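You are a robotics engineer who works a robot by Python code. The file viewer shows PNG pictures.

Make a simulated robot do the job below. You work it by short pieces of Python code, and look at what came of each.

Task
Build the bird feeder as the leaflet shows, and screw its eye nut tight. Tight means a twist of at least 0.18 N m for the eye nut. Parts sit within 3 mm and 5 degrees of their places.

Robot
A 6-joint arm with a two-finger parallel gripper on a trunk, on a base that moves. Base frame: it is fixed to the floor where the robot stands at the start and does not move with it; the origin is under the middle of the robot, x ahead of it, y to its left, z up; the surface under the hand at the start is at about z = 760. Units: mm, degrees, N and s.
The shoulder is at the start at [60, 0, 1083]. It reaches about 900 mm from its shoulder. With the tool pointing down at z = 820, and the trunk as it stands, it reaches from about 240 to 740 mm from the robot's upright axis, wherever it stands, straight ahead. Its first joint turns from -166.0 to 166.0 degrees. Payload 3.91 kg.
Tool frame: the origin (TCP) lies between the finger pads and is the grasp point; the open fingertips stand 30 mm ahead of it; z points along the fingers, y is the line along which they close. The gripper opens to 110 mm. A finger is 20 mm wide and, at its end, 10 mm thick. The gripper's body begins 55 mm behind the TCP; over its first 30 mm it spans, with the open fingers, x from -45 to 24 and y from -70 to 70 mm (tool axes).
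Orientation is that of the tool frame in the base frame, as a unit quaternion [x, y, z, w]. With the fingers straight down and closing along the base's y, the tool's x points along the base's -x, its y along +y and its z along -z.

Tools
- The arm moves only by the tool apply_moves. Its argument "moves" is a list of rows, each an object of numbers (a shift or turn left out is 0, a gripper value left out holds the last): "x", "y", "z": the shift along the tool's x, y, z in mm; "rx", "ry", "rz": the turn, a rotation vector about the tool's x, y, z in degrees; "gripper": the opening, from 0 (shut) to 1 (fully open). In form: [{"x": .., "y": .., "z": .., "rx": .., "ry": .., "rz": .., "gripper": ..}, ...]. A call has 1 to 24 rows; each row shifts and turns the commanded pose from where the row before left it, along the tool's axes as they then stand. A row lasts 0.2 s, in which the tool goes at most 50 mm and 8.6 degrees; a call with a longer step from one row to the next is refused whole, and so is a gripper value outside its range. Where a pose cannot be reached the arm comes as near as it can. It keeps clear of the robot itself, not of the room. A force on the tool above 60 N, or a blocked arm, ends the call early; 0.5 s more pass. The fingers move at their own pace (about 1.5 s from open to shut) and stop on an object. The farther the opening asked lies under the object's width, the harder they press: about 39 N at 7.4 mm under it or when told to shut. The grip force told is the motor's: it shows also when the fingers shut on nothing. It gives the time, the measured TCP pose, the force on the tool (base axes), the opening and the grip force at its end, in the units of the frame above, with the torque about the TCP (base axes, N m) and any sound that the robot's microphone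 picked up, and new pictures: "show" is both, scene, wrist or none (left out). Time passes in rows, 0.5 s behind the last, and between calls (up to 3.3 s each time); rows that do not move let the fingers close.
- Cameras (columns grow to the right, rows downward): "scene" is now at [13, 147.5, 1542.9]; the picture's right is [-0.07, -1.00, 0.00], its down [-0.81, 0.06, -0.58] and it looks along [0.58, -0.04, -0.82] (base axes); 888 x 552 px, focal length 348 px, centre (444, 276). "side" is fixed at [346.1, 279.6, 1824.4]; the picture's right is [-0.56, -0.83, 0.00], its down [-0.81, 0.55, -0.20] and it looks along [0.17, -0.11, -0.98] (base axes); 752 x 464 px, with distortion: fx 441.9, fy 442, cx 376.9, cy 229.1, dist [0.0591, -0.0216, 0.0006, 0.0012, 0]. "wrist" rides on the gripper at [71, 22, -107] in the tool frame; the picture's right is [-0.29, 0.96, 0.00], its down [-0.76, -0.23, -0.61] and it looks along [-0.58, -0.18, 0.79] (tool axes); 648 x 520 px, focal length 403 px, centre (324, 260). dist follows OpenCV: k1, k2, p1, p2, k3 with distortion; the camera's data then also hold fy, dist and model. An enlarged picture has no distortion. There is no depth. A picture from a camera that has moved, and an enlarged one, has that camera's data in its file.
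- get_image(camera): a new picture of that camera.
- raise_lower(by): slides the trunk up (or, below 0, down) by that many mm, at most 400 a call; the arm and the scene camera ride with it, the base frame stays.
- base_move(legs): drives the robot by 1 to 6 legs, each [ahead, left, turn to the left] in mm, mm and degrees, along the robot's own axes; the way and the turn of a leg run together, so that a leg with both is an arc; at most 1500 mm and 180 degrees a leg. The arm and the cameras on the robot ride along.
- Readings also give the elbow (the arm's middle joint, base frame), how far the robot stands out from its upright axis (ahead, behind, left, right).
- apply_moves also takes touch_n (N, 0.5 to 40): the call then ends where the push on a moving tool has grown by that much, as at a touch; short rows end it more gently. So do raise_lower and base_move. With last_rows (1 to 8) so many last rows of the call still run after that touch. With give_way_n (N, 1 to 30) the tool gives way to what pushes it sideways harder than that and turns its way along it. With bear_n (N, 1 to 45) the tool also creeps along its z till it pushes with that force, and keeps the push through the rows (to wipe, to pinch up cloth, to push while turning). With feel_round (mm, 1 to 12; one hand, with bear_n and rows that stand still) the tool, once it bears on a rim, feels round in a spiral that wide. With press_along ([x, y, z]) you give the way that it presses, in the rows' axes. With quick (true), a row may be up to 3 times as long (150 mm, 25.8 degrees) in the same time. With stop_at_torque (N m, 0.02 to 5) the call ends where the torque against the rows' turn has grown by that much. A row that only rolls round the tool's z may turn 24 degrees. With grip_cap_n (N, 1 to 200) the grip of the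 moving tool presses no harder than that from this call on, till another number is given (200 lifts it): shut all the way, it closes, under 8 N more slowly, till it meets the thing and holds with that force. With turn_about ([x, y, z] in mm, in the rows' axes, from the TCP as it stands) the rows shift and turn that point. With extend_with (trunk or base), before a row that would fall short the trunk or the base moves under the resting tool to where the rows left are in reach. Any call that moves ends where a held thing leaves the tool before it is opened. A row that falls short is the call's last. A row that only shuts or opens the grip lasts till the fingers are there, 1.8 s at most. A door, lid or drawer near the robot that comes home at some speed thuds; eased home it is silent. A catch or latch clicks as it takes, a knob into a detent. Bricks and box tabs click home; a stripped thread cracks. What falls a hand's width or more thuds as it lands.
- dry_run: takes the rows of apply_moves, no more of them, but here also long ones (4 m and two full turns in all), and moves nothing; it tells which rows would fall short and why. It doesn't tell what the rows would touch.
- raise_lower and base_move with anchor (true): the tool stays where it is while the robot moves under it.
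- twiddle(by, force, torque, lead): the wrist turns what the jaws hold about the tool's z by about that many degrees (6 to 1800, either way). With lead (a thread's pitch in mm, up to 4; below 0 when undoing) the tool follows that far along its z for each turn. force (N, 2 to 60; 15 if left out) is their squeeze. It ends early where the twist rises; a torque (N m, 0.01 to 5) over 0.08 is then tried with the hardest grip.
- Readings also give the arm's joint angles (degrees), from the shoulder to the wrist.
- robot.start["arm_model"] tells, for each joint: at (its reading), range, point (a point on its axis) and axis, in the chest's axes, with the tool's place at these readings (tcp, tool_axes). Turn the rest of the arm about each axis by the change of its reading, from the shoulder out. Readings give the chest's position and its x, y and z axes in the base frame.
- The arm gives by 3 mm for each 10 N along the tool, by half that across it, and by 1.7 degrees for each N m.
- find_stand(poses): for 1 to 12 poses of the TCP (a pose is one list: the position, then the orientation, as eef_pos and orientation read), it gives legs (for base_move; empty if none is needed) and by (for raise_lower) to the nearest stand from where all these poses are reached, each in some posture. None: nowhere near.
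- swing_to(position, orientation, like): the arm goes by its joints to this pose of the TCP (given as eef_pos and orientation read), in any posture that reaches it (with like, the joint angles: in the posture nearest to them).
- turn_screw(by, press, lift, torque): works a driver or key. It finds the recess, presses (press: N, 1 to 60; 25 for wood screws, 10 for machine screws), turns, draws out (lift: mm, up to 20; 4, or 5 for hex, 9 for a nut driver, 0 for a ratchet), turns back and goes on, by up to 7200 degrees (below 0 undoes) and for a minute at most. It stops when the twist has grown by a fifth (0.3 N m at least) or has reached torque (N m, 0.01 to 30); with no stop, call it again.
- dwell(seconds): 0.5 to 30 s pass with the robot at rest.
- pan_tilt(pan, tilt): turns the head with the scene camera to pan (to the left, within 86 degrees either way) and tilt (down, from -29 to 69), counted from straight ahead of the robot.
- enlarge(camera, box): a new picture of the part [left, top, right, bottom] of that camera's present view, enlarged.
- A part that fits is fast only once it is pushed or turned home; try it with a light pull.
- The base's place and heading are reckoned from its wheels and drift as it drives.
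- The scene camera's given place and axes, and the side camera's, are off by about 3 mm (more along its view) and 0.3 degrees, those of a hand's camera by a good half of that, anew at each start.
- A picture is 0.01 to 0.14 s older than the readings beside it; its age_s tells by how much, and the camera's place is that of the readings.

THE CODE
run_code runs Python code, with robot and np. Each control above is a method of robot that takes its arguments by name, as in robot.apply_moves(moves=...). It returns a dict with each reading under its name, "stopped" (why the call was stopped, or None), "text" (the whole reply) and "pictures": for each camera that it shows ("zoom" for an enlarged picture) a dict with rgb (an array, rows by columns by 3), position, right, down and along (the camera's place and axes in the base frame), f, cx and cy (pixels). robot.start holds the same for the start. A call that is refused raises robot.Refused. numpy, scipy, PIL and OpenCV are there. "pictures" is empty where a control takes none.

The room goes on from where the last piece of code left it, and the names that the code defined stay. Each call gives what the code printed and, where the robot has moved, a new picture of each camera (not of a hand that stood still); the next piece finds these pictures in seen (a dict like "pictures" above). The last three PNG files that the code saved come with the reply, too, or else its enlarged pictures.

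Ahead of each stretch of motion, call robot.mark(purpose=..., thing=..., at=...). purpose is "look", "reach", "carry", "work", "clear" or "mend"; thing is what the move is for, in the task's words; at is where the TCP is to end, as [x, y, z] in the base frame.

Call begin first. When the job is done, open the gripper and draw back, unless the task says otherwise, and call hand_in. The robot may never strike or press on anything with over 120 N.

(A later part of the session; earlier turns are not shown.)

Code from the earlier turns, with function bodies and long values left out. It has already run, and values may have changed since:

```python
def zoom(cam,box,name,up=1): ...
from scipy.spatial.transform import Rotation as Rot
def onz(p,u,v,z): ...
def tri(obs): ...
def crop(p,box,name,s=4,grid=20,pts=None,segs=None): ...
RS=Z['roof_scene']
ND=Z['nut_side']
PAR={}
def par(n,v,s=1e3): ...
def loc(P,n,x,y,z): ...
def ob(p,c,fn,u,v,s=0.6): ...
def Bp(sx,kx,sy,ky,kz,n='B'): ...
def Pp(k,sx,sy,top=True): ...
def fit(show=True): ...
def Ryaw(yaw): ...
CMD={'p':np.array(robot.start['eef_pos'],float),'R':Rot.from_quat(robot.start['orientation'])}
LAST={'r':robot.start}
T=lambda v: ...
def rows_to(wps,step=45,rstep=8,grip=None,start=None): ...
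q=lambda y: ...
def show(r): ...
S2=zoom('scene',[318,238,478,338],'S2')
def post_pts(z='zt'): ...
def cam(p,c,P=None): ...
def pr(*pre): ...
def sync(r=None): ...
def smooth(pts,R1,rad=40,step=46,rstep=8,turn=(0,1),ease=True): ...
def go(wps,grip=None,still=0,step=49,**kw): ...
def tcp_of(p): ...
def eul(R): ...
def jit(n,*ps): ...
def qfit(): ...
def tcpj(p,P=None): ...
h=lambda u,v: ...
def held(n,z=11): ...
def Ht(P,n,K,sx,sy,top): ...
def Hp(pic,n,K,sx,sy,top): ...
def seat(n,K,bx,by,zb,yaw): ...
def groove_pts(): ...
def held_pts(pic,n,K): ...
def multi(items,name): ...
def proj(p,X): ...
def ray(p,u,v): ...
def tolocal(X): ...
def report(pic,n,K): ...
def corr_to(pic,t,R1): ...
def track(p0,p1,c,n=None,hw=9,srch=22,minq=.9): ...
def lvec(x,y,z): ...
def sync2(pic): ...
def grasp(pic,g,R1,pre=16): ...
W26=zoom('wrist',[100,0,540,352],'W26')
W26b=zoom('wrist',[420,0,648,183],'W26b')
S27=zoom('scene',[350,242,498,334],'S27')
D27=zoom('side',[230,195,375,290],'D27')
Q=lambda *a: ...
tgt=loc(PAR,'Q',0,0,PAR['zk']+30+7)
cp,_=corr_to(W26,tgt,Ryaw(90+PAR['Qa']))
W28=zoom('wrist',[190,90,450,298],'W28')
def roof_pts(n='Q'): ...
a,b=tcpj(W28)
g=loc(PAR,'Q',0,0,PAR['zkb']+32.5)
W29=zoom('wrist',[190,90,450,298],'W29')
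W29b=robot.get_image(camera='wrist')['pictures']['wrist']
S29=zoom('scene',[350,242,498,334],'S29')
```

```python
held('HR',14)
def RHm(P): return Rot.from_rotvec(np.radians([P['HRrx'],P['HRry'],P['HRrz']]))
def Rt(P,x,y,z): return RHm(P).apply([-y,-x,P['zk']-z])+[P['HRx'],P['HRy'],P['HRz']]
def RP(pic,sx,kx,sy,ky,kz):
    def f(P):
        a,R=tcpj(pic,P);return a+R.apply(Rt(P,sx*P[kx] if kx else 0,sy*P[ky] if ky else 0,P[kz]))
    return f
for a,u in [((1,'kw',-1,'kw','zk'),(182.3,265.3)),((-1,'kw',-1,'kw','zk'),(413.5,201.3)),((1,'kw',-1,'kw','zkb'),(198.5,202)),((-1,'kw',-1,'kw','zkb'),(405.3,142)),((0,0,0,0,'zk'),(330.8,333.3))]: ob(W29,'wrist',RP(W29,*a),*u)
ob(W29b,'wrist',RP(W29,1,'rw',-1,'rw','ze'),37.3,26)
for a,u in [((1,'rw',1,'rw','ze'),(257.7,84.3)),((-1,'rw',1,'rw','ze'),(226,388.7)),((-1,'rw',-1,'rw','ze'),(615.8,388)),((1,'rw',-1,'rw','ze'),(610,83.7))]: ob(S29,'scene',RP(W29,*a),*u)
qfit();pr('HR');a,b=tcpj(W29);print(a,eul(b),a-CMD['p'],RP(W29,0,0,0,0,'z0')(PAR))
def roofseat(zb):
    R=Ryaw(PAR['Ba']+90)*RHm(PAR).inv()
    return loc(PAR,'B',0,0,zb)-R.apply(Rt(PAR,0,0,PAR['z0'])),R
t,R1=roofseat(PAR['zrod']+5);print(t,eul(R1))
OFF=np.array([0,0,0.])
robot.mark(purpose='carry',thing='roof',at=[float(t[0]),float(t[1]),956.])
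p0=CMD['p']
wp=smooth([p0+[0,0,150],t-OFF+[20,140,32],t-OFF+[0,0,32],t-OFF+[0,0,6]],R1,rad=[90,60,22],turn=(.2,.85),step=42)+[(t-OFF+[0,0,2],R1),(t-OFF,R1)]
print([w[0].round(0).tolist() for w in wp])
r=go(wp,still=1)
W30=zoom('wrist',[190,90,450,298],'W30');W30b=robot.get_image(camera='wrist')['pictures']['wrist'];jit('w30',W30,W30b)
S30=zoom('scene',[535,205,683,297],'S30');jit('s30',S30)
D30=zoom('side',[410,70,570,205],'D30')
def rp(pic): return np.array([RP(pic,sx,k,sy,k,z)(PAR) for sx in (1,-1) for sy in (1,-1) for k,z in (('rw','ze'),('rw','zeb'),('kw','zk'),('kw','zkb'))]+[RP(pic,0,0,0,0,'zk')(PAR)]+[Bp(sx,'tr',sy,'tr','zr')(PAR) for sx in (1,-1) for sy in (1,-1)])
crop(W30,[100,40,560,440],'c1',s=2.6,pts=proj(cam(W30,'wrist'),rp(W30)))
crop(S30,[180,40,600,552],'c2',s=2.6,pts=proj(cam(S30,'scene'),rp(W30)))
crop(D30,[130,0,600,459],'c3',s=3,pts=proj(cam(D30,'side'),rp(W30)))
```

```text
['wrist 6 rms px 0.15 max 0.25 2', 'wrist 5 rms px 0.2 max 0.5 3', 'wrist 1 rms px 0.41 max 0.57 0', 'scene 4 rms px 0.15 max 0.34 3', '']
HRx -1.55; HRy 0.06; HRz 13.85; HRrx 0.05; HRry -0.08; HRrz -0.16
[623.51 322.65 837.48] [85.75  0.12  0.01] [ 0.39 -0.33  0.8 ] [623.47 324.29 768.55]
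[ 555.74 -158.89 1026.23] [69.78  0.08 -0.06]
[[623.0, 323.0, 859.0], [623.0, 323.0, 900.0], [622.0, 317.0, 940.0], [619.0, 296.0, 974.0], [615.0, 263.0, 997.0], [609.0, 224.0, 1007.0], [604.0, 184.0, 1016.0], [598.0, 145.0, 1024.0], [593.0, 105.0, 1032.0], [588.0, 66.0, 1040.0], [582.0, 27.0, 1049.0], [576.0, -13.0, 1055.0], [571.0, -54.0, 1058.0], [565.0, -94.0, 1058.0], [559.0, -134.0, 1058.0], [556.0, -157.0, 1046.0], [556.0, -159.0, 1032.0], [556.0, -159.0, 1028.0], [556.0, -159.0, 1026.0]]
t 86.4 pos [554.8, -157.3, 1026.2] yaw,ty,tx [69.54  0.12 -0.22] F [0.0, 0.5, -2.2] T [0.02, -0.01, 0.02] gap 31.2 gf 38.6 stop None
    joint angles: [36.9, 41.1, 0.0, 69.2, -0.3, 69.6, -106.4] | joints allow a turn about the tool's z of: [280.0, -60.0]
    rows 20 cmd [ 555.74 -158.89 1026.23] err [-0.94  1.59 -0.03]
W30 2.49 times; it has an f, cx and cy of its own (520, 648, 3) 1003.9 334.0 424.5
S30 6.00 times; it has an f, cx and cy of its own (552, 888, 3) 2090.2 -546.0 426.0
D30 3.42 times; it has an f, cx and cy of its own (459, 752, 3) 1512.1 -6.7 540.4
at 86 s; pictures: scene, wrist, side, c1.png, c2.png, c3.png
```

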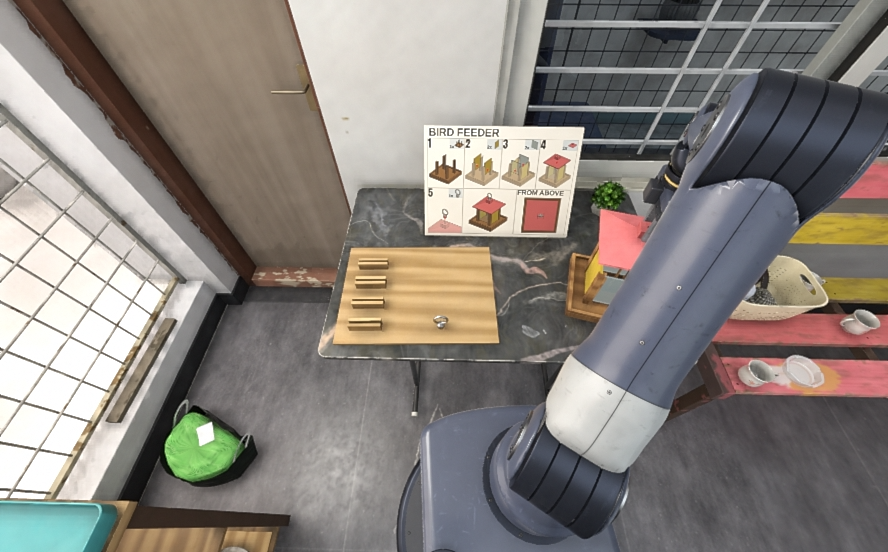

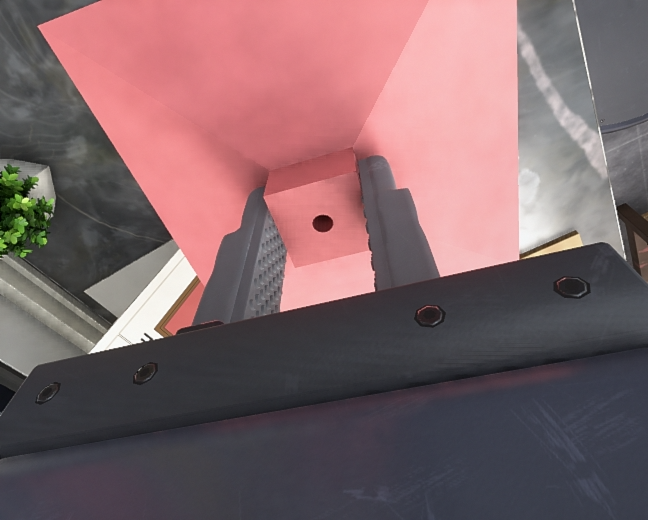

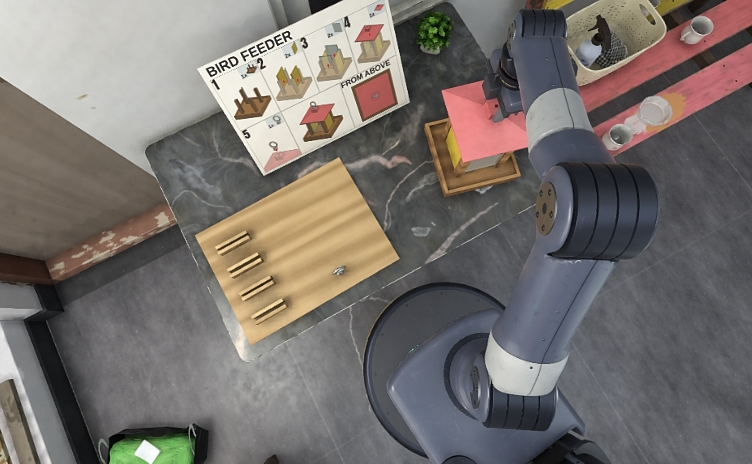

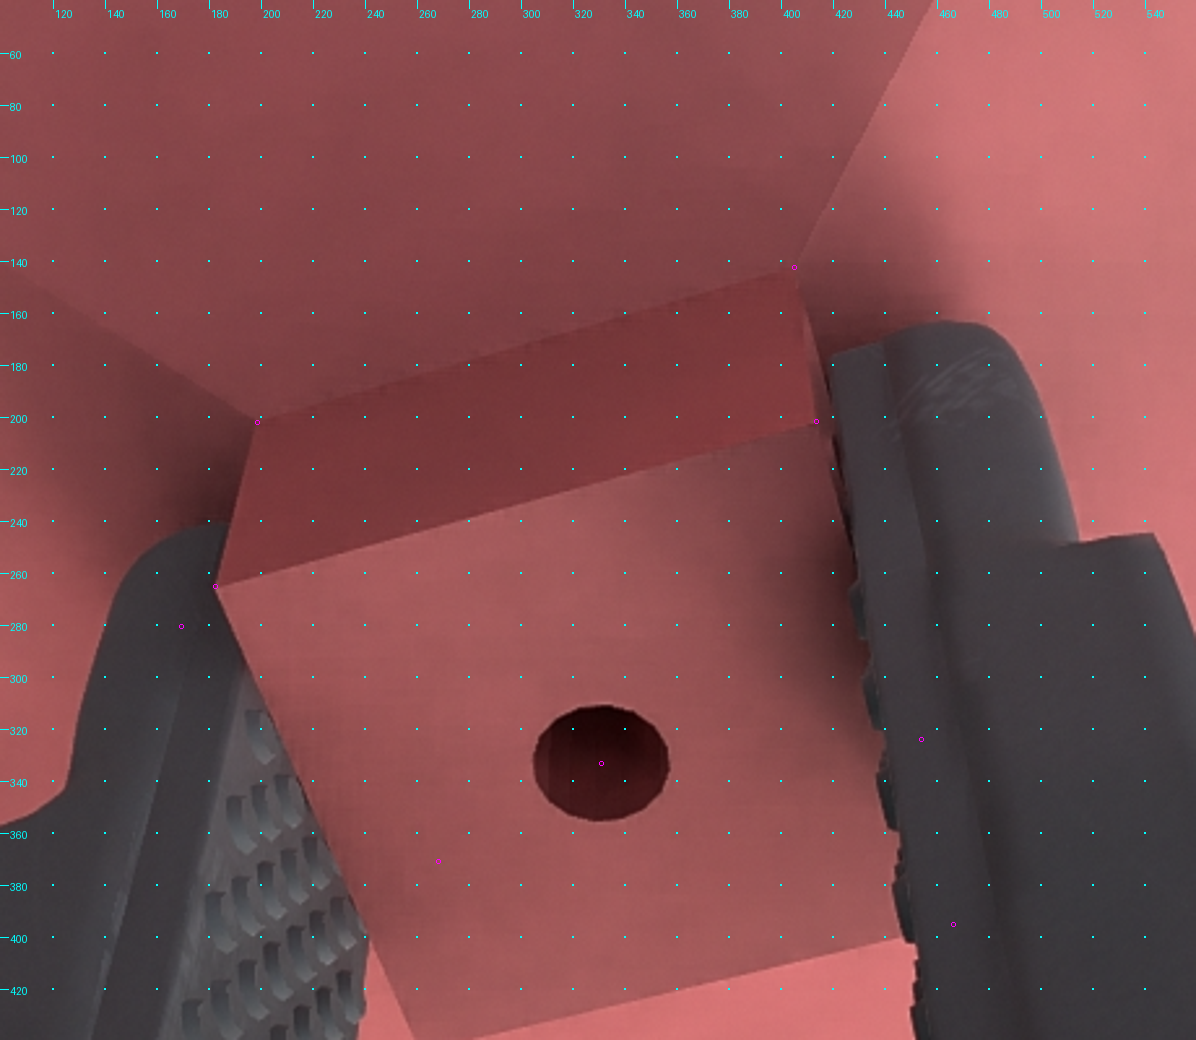

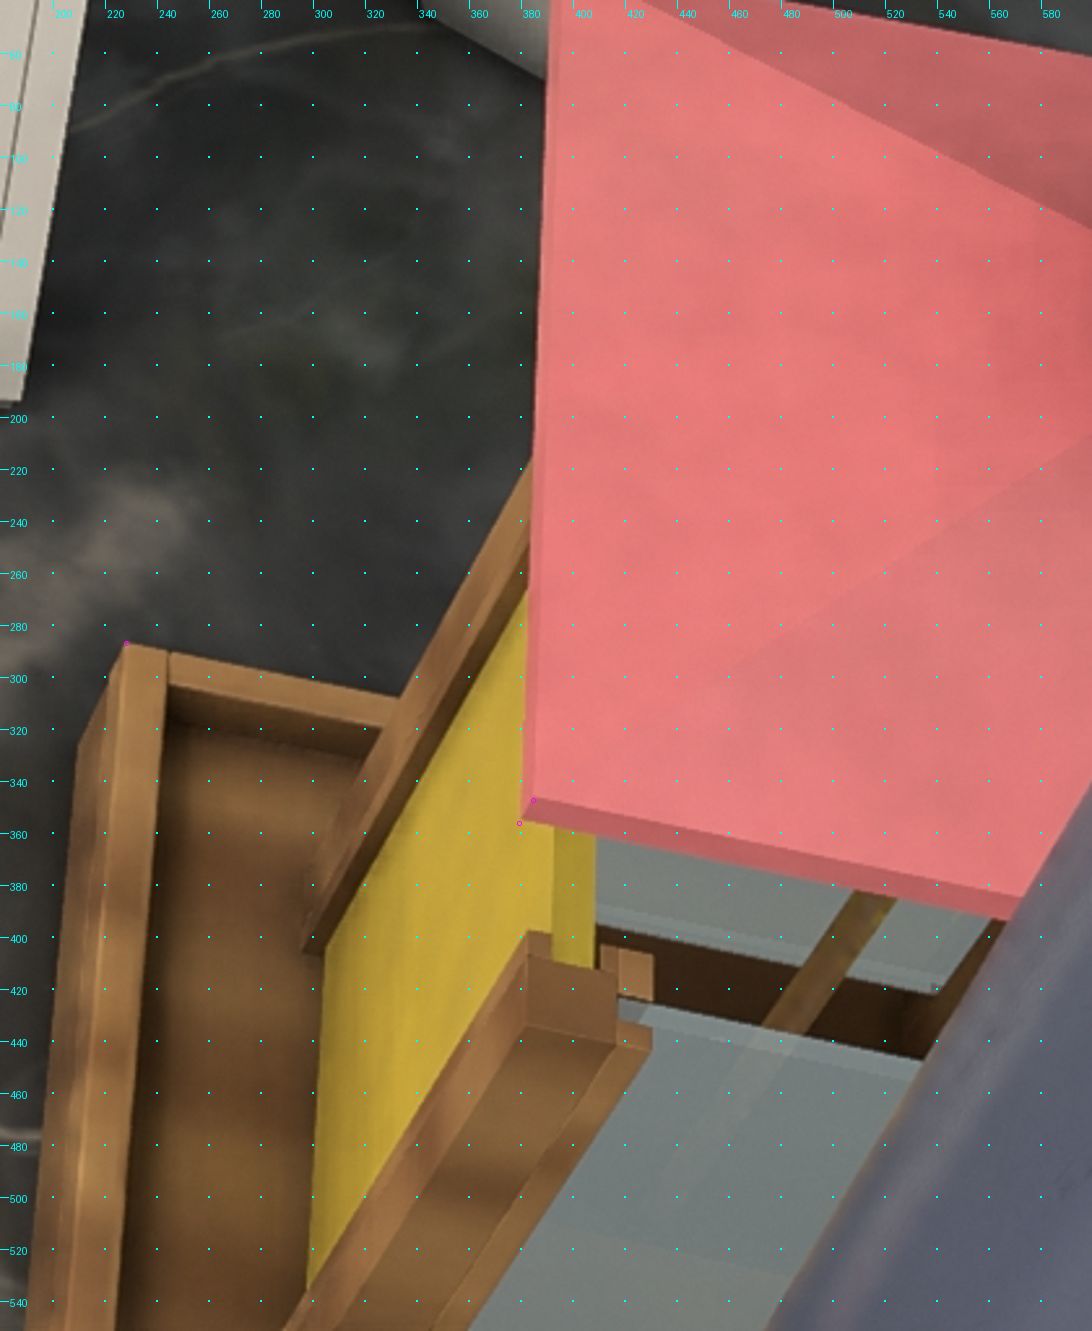

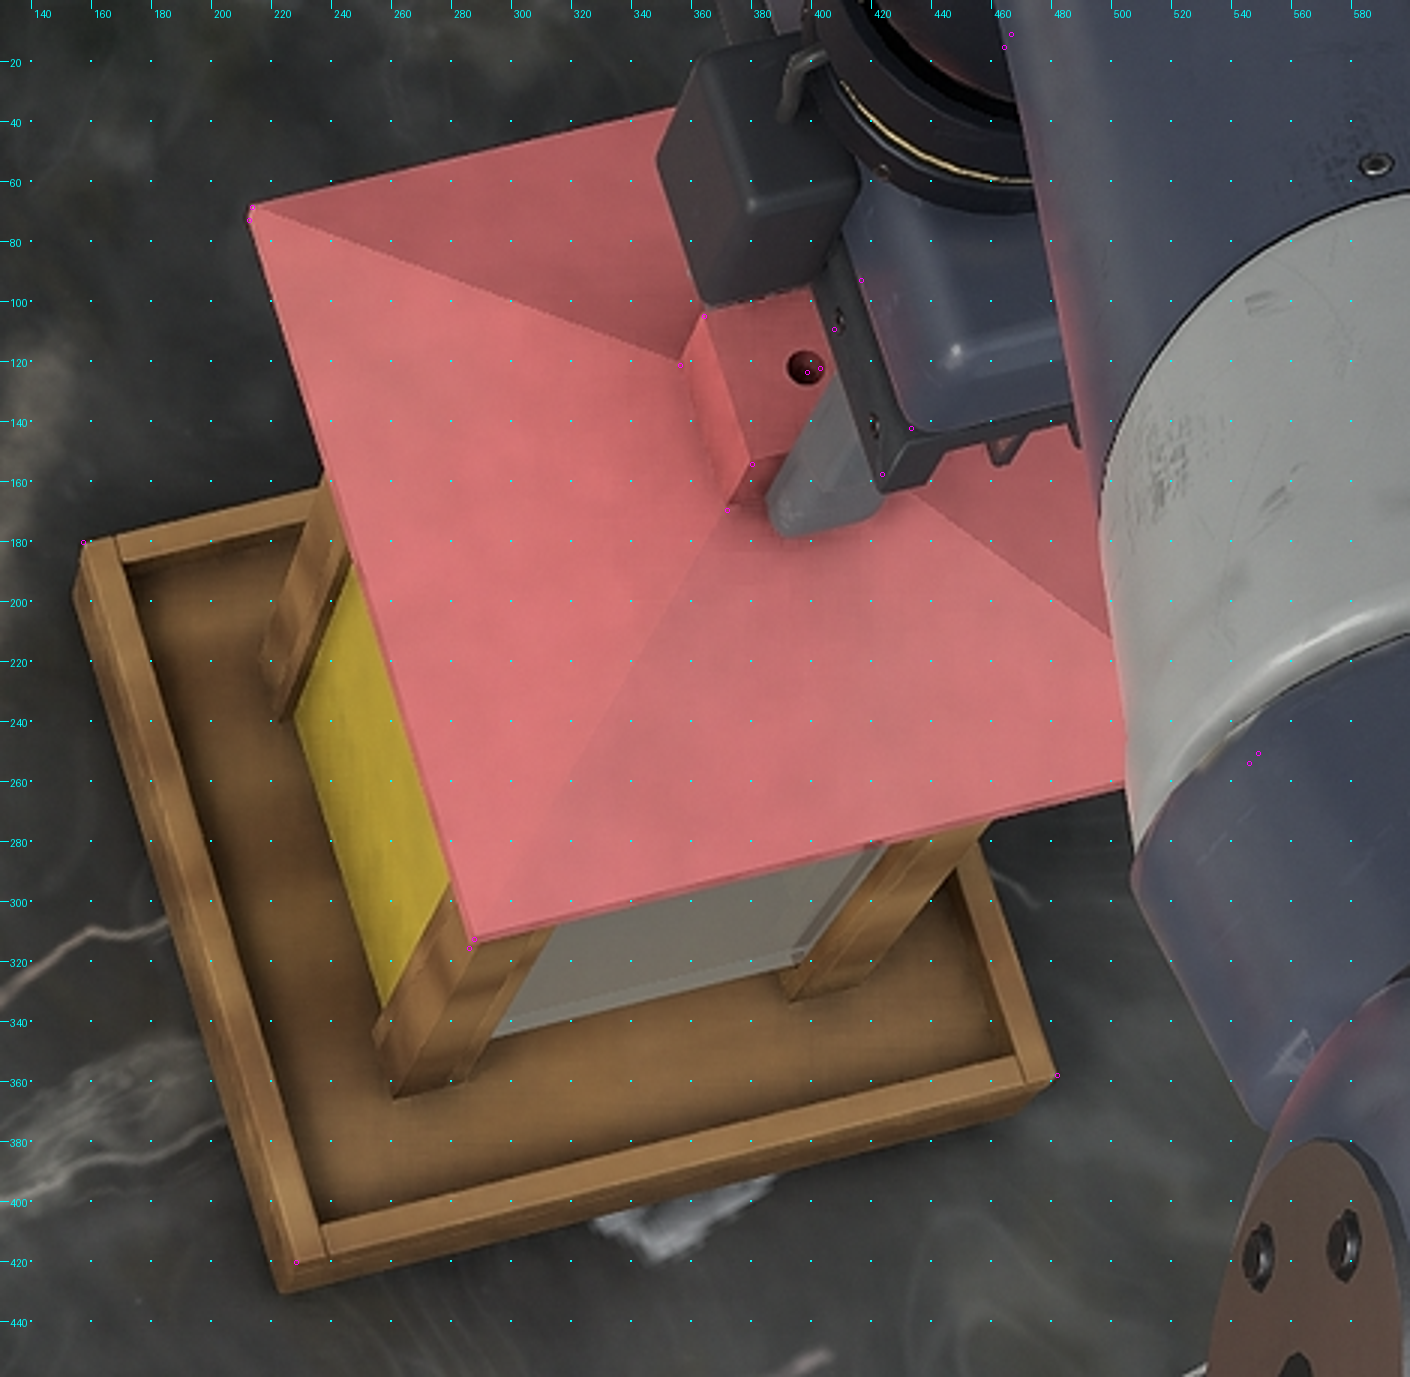

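```python
D30b=zoom('side',[425,85,545,165],'D30b')
crop(D30b,[100,0,560,459],'c3',s=3,pts=proj(cam(D30b,'side'),rp(W30)))
crop(S30,[350,0,700,460],'c2',s=3,pts=proj(cam(S30,'scene'),rp(W30)))
for a,u in [((1,'rw',1,'rw','ze'),(213.3,67.5)),((-1,'rw',1,'rw','ze'),(287.5,311.3)),((0,0,0,0,'zk'),(398.2,122.2)),((-1,'kw',1,'kw','zk'),(380,152.8))]: ob(D30,'side',RP(W30,*a),*u)
for a,u in [((-1,'rw',1,'rw','ze'),(385.3,345.7)),((-1,'rw',1,'rw','zeb'),(380,354.7))]: ob(S30,'scene',RP(W30,*a),*u)
for a,u,v in [((-1,'po',1,'po','zt'),381,433.5),((-1,'pi',1,'pi','zt'),431,406.7),((-1,'pi',1,'po','zt'),382.7,396.7),((1,'tr',1,'tr','zr'),228.3,286.7)]: ob(S30,'scene',Bp(*a),u,v)
qfit()
def rrep(pic):
    print('hole bottom',tolocal(RP(pic,0,0,0,0,'z0')(PAR)),'top',tolocal(RP(pic,0,0,0,0,'zk')(PAR)),'corner',tolocal(RP(pic,1,'rw',1,'rw','zeb')(PAR)),tolocal(RP(pic,-1,'rw',1,'rw','zeb')(PAR)),'rod',PAR['zrod']-PAR['zt'])
    a,b=tcpj(pic);print(a,eul(b),a-CMD['p'])
rrep(W30)
```

```text
D30b 5.76 times; it has an f, cx and cy of its own (459, 752, 3) 2544.1 -240.4 824.3
['wrist 1 rms px 0.37 max 0.51 0', 'scene 4 rms px 0.15 max 0.35 3', 'side 4 rms px 0.21 max 0.45 3', 'scene 6 rms px 0.22 max 0.52 2', '']
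hole bottom [-0.8   1.07 65.46] top [ -0.87   1.17 120.56] corner [81.51 82.67 70.35] [-82.4   83.4   70.14] rod 59.99951154535074
[ 555.22 -157.42 1026.74] [69.5   0.03 -0.16] [-0.52  1.46  0.5 ]
at 86 s; pictures: D30b.png, c3.png, c2.png
```

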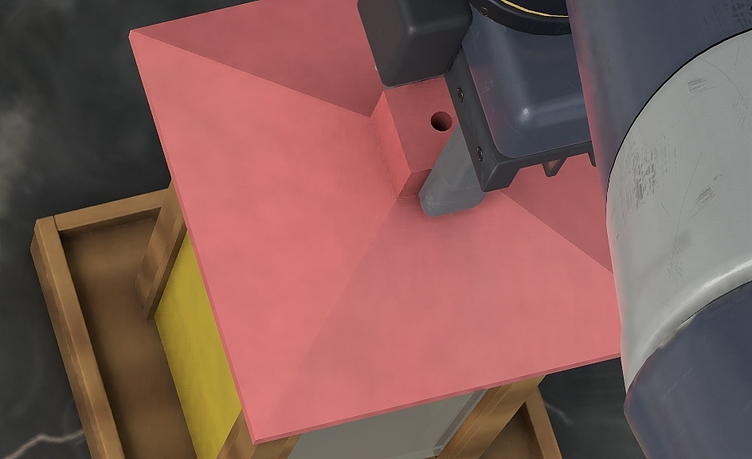

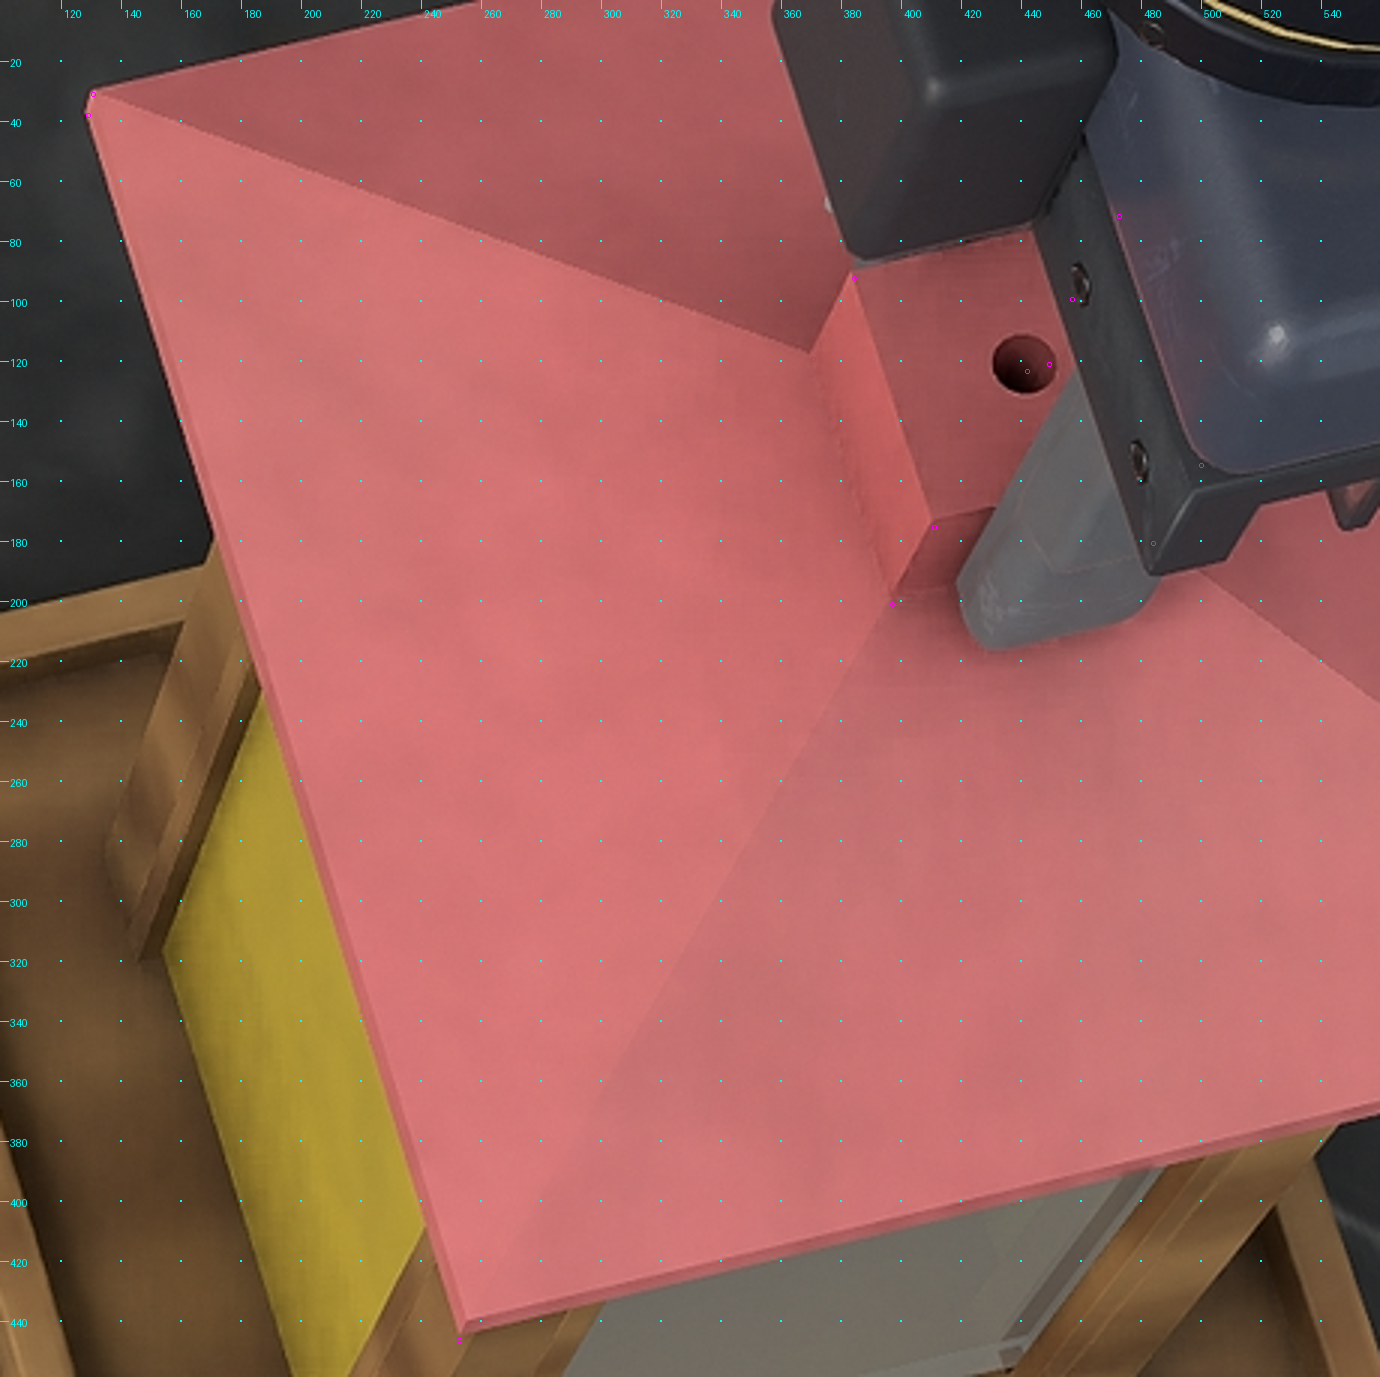

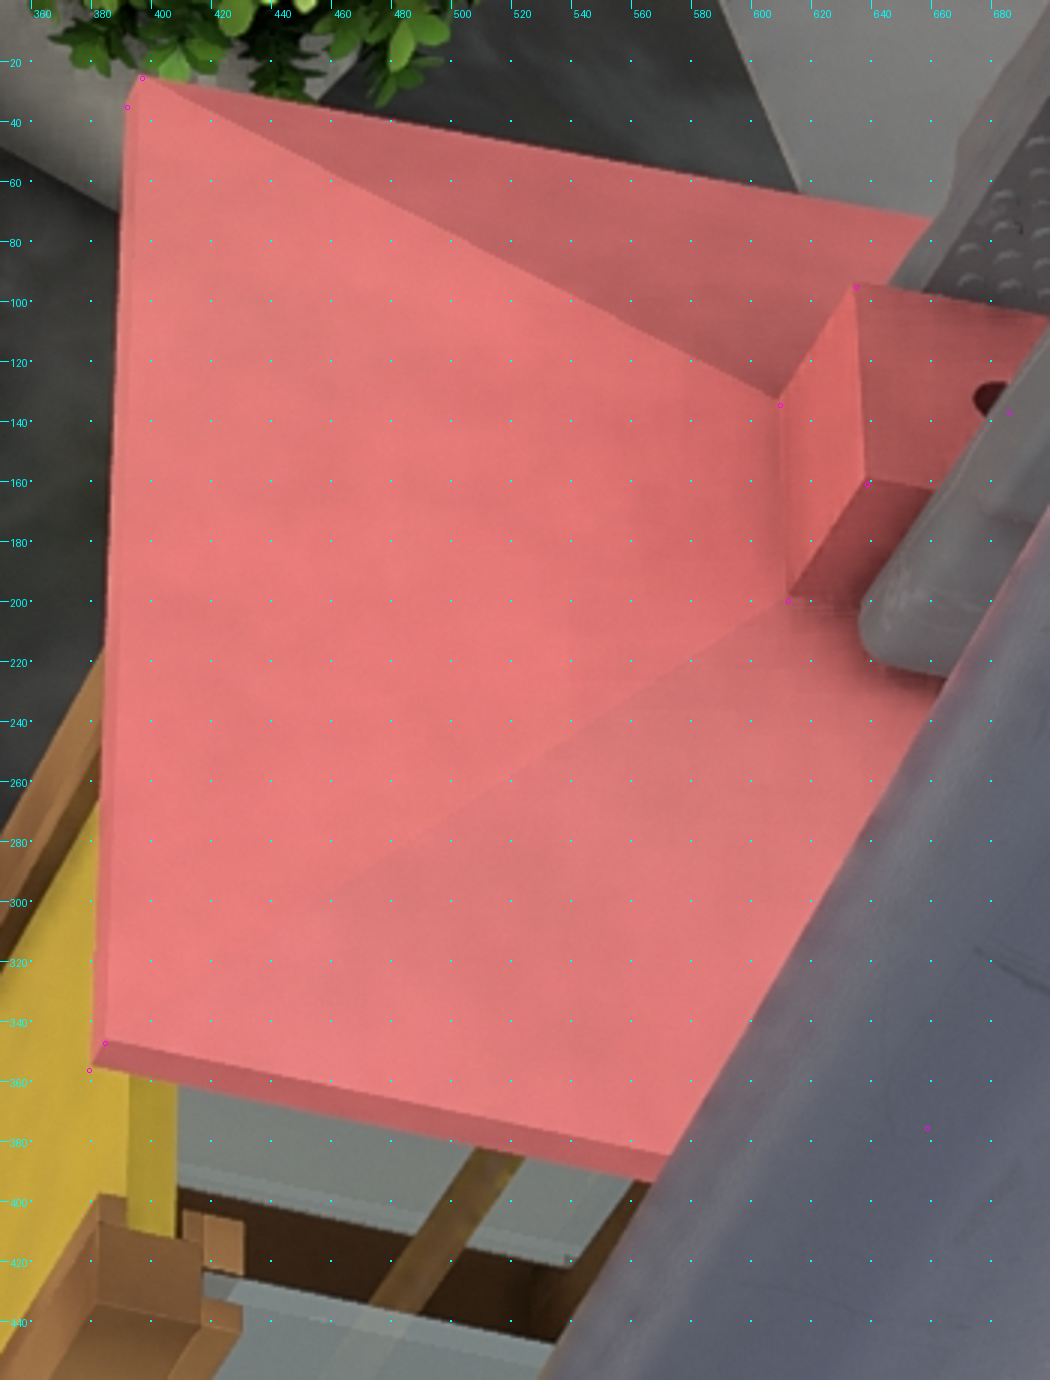

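```python
p0=CMD['p'].copy();R_=Rot.from_euler('z',.12,degrees=True)*CMD['R'];dz=-70.3
L=lambda z:p0+lvec(.75,-1.05,z)
r=go([(L(-2.5),R_),(L(-5),R_),(L(-7.5),R_),(L(-10),R_),(L(-13),R_),(L(dz+7),R_),(L(dz+4),R_),(L(dz+1),R_),(L(dz-1),R_),(L(dz-2.5),R_)],touch_n=6,step=26)
W31=zoom('wrist',[190,90,450,298],'W31');jit('w31',W31)
S31=zoom('scene',[535,225,683,317],'S31');jit('s31',S31)
D31=zoom('side',[410,80,570,205],'D31')
crop(W31,[100,40,560,440],'c1',s=2,pts=proj(cam(W31,'wrist'),rp(W31)))
crop(S31,[180,0,660,552],'c2',s=2,pts=proj(cam(S31,'scene'),rp(W31)))
crop(D31,[130,0,600,459],'c3',s=2.4,pts=proj(cam(D31,'side'),rp(W31)))
rrep(W31)
```

```text
t 90.9 pos [556.5, -159.9, 954.7] yaw,ty,tx [69.64 -0.07 -0.09] F [-3.6, 1.4, -0.9] T [0.11, -0.02, 0.05] gap 31.2 gf 38.8 stop stopped in row 11: the force on the tool changed by as much as was asked; the commanded pose now lies on the row's line, as far along as the tool got
    joint angles: [37.1, 47.0, 0.0, 72.4, -0.1, 60.6, -106.7] | joints allow a turn about the tool's z of: [280.0, -60.0] | stopped in row 11: the force on the tool changed by as much as was asked; the commanded pose now lies on the row's line, as far along as the tool got
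    rows 11 cmd [ 556.08 -160.13  953.43] err [0.42 0.23 1.27]
W31 2.49 times; it has an f, cx and cy of its own (520, 648, 3) 1003.9 334.0 424.5
S31 6.00 times; it has an f, cx and cy of its own (552, 888, 3) 2090.2 -546.0 306.0
D31 3.69 times; it has an f, cx and cy of its own (459, 752, 3) 1631.7 -37.0 546.9
hole bottom [ 1.34 -0.36 -3.54] top [ 1.39 -0.38 51.56] corner [83.4  81.5   1.35] [-80.51  81.7    1.5 ] rod 59.99951154535074
[ 556.83 -159.69  957.73] [69.68  0.1   0.01] [0.75 0.44 4.29]
at 91 s; pictures: scene, wrist, side, c1.png, c2.png, c3.png
```

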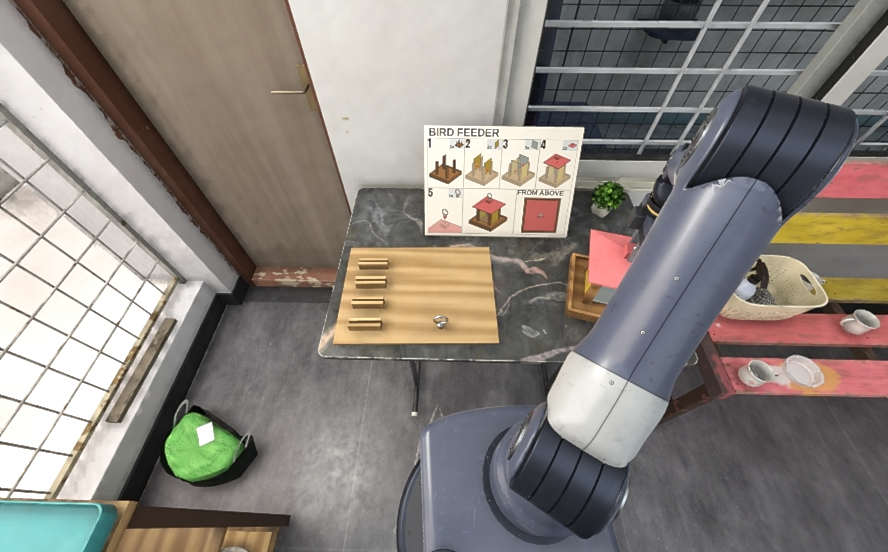

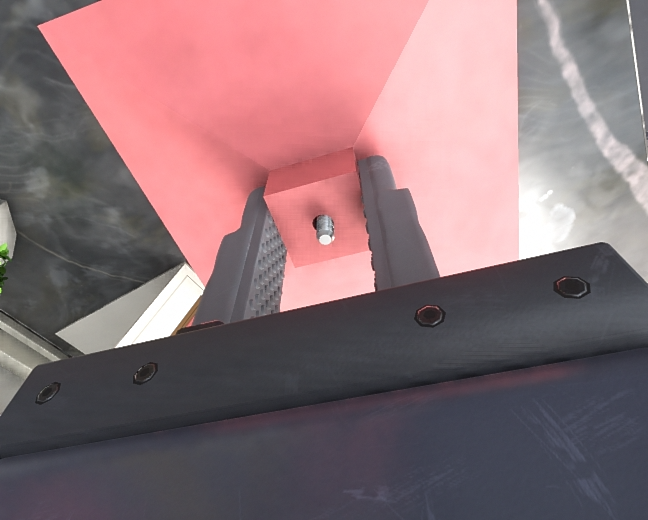

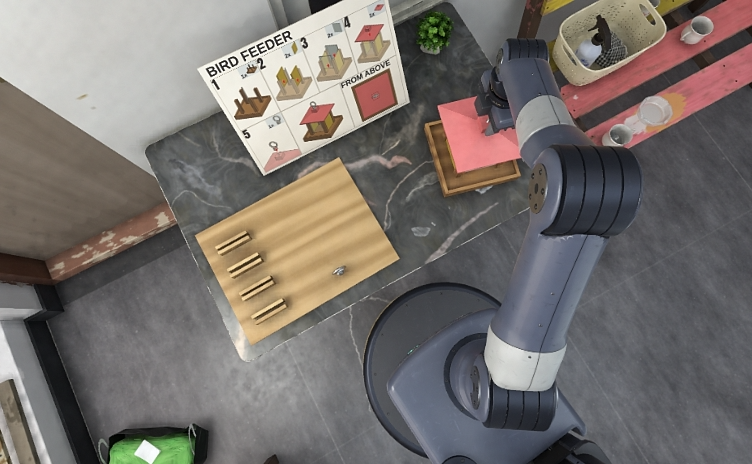

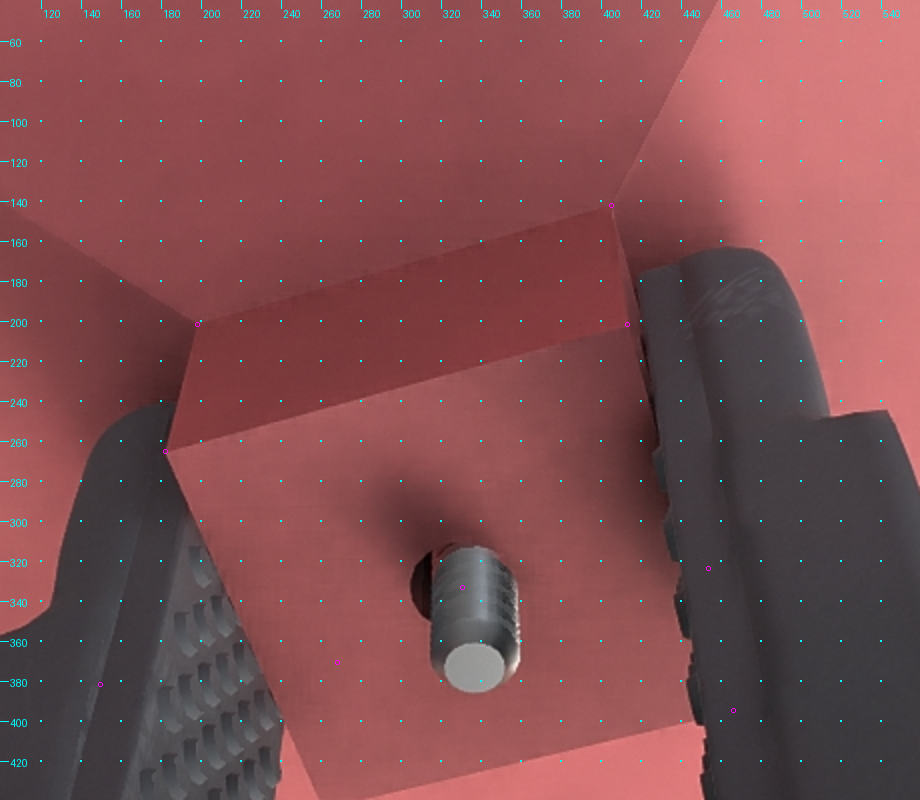

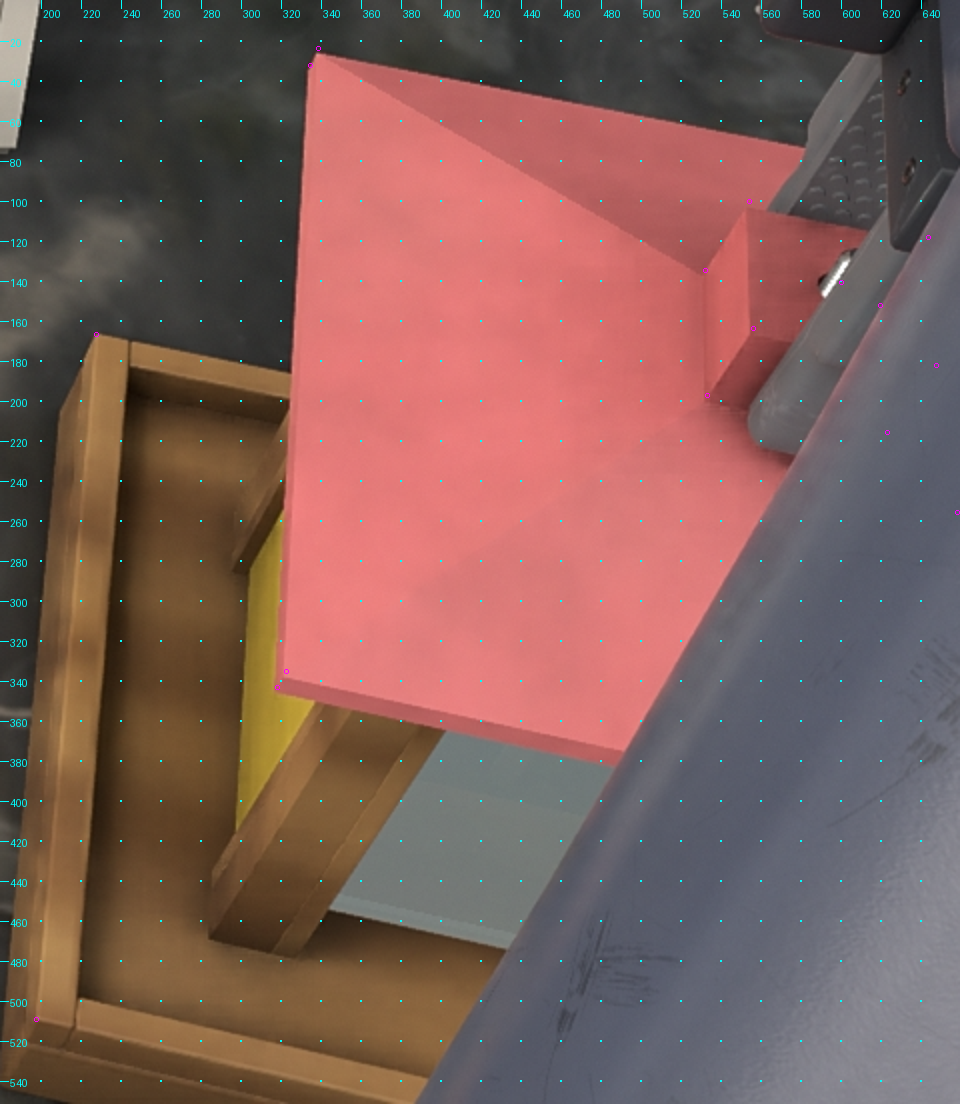

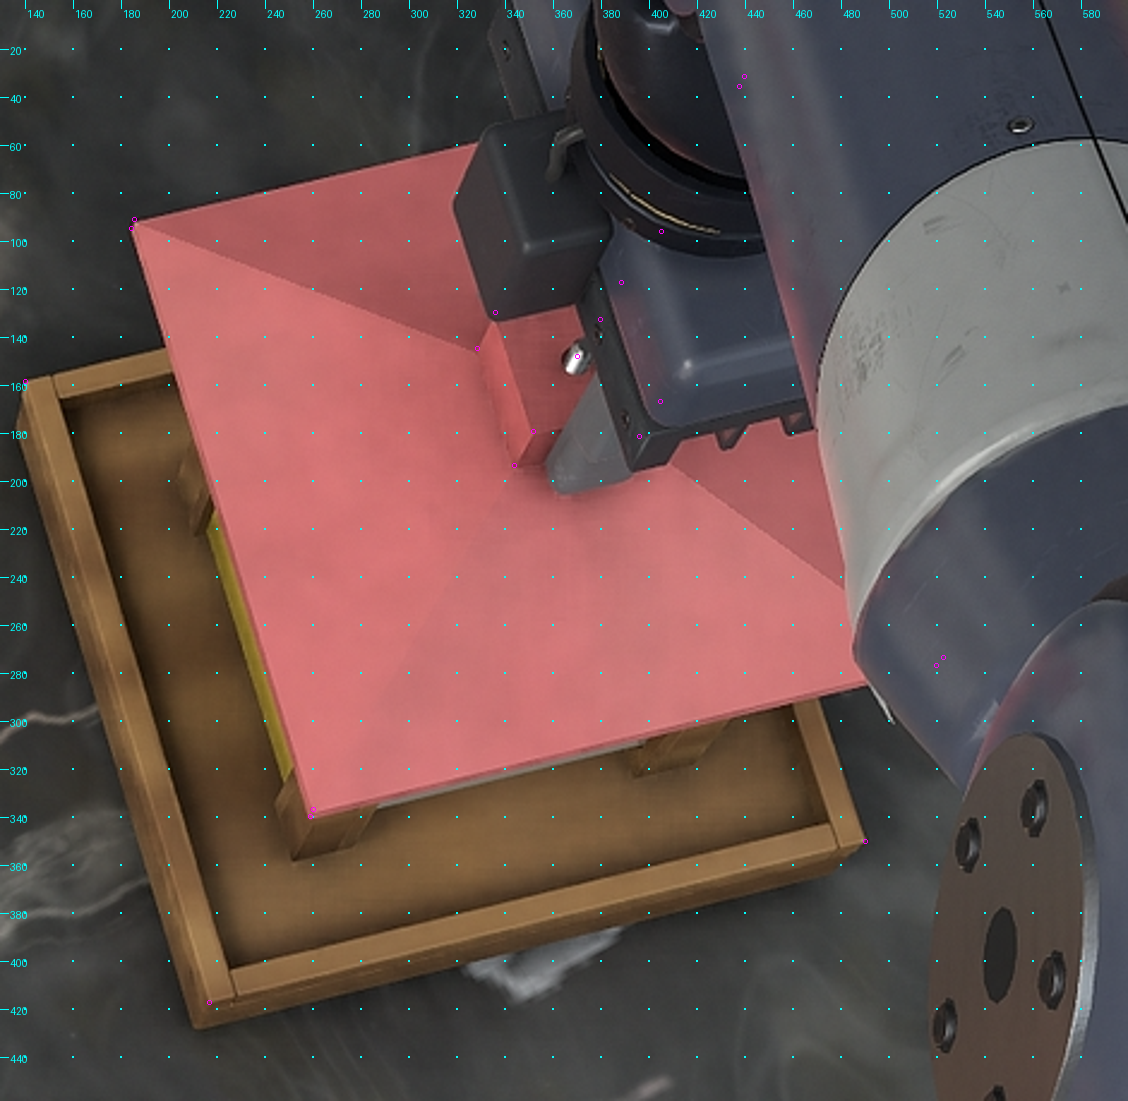

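```python
S32=zoom('scene',[366,275,514,367],'S32');jit('s31',S32)
D32=zoom('side',[285,232,395,307],'D32')
T32=zoom('wrist',[280,190,370,262],'T32')
X,e=tri([(cam(S2,'scene'),680,451.2),(cam(RS,'scene'),332.7,426.8),(cam(ND,'side'),368.7,233),(cam(S27,'scene'),546.5,467.5)])
print(X,e,X[2]-PAR['z0'])
NUT=dict(R=15.3,r=2.75,hc=X[2]-PAR['z0'],cr=9.0,ch=12.)
def nut_segs(q,base,Rm,N=NUT):
    """base: centre of the underside; Rm: columns = ring's normal, in-plane, up"""
    segs=[];th=np.linspace(0,2*np.pi,49)
    for z,rr in ((0,N['cr']),(N['ch'],N['cr'])):
        P=proj(q,base+np.c_[rr*np.cos(th),rr*np.sin(th),0*th+z]@Rm.T);segs+=list(zip(P[:-1:2],P[1::2]))
    C=base+np.c_[0*th,N['R']*np.cos(th),N['hc']+N['R']*np.sin(th)]@Rm.T
    Tn=np.c_[0*th,-np.sin(th),np.cos(th)]@Rm.T
    n=np.cross(Tn,C-q['position']);n/=np.linalg.norm(n,axis=1)[:,None]
    for s in (1,-1):
        P=proj(q,C+s*N['r']*n);segs+=list(zip(P[:-1:2],P[1::2]))
    return segs
NB=np.array([X[0],X[1],PAR['z0']]);NR=Rot.from_euler('z',-4,degrees=True).as_matrix()
crop(S32,[380,225,510,340],'c1',s=6,grid=10,segs=nut_segs(cam(S32,'scene'),NB,NR))
crop(D32,[310,180,430,295],'c2',s=6,grid=10,segs=nut_segs(cam(D32,'side'),NB,NR))
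multi(['c1','c2'],'c3')
crop(T32,[200,150,450,420],'c4',s=4,grid=20)
```

```text
S32 6.00 times; it has an f, cx and cy of its own (552, 888, 3) 2090.2 468.0 6.0
D32 6.14 times; it has an f, cx and cy of its own (459, 752, 3) 2711.3 601.6 -17.9
T32 7.20 times; it has an f, cx and cy of its own (520, 648, 3) 2900.1 316.8 504.8
[489.49 280.75 798.75] [0.04, 0.13, 0.05, 0.07] 31.223860000879085
at 91 s; pictures: c2.png, c3.png, c4.png
```

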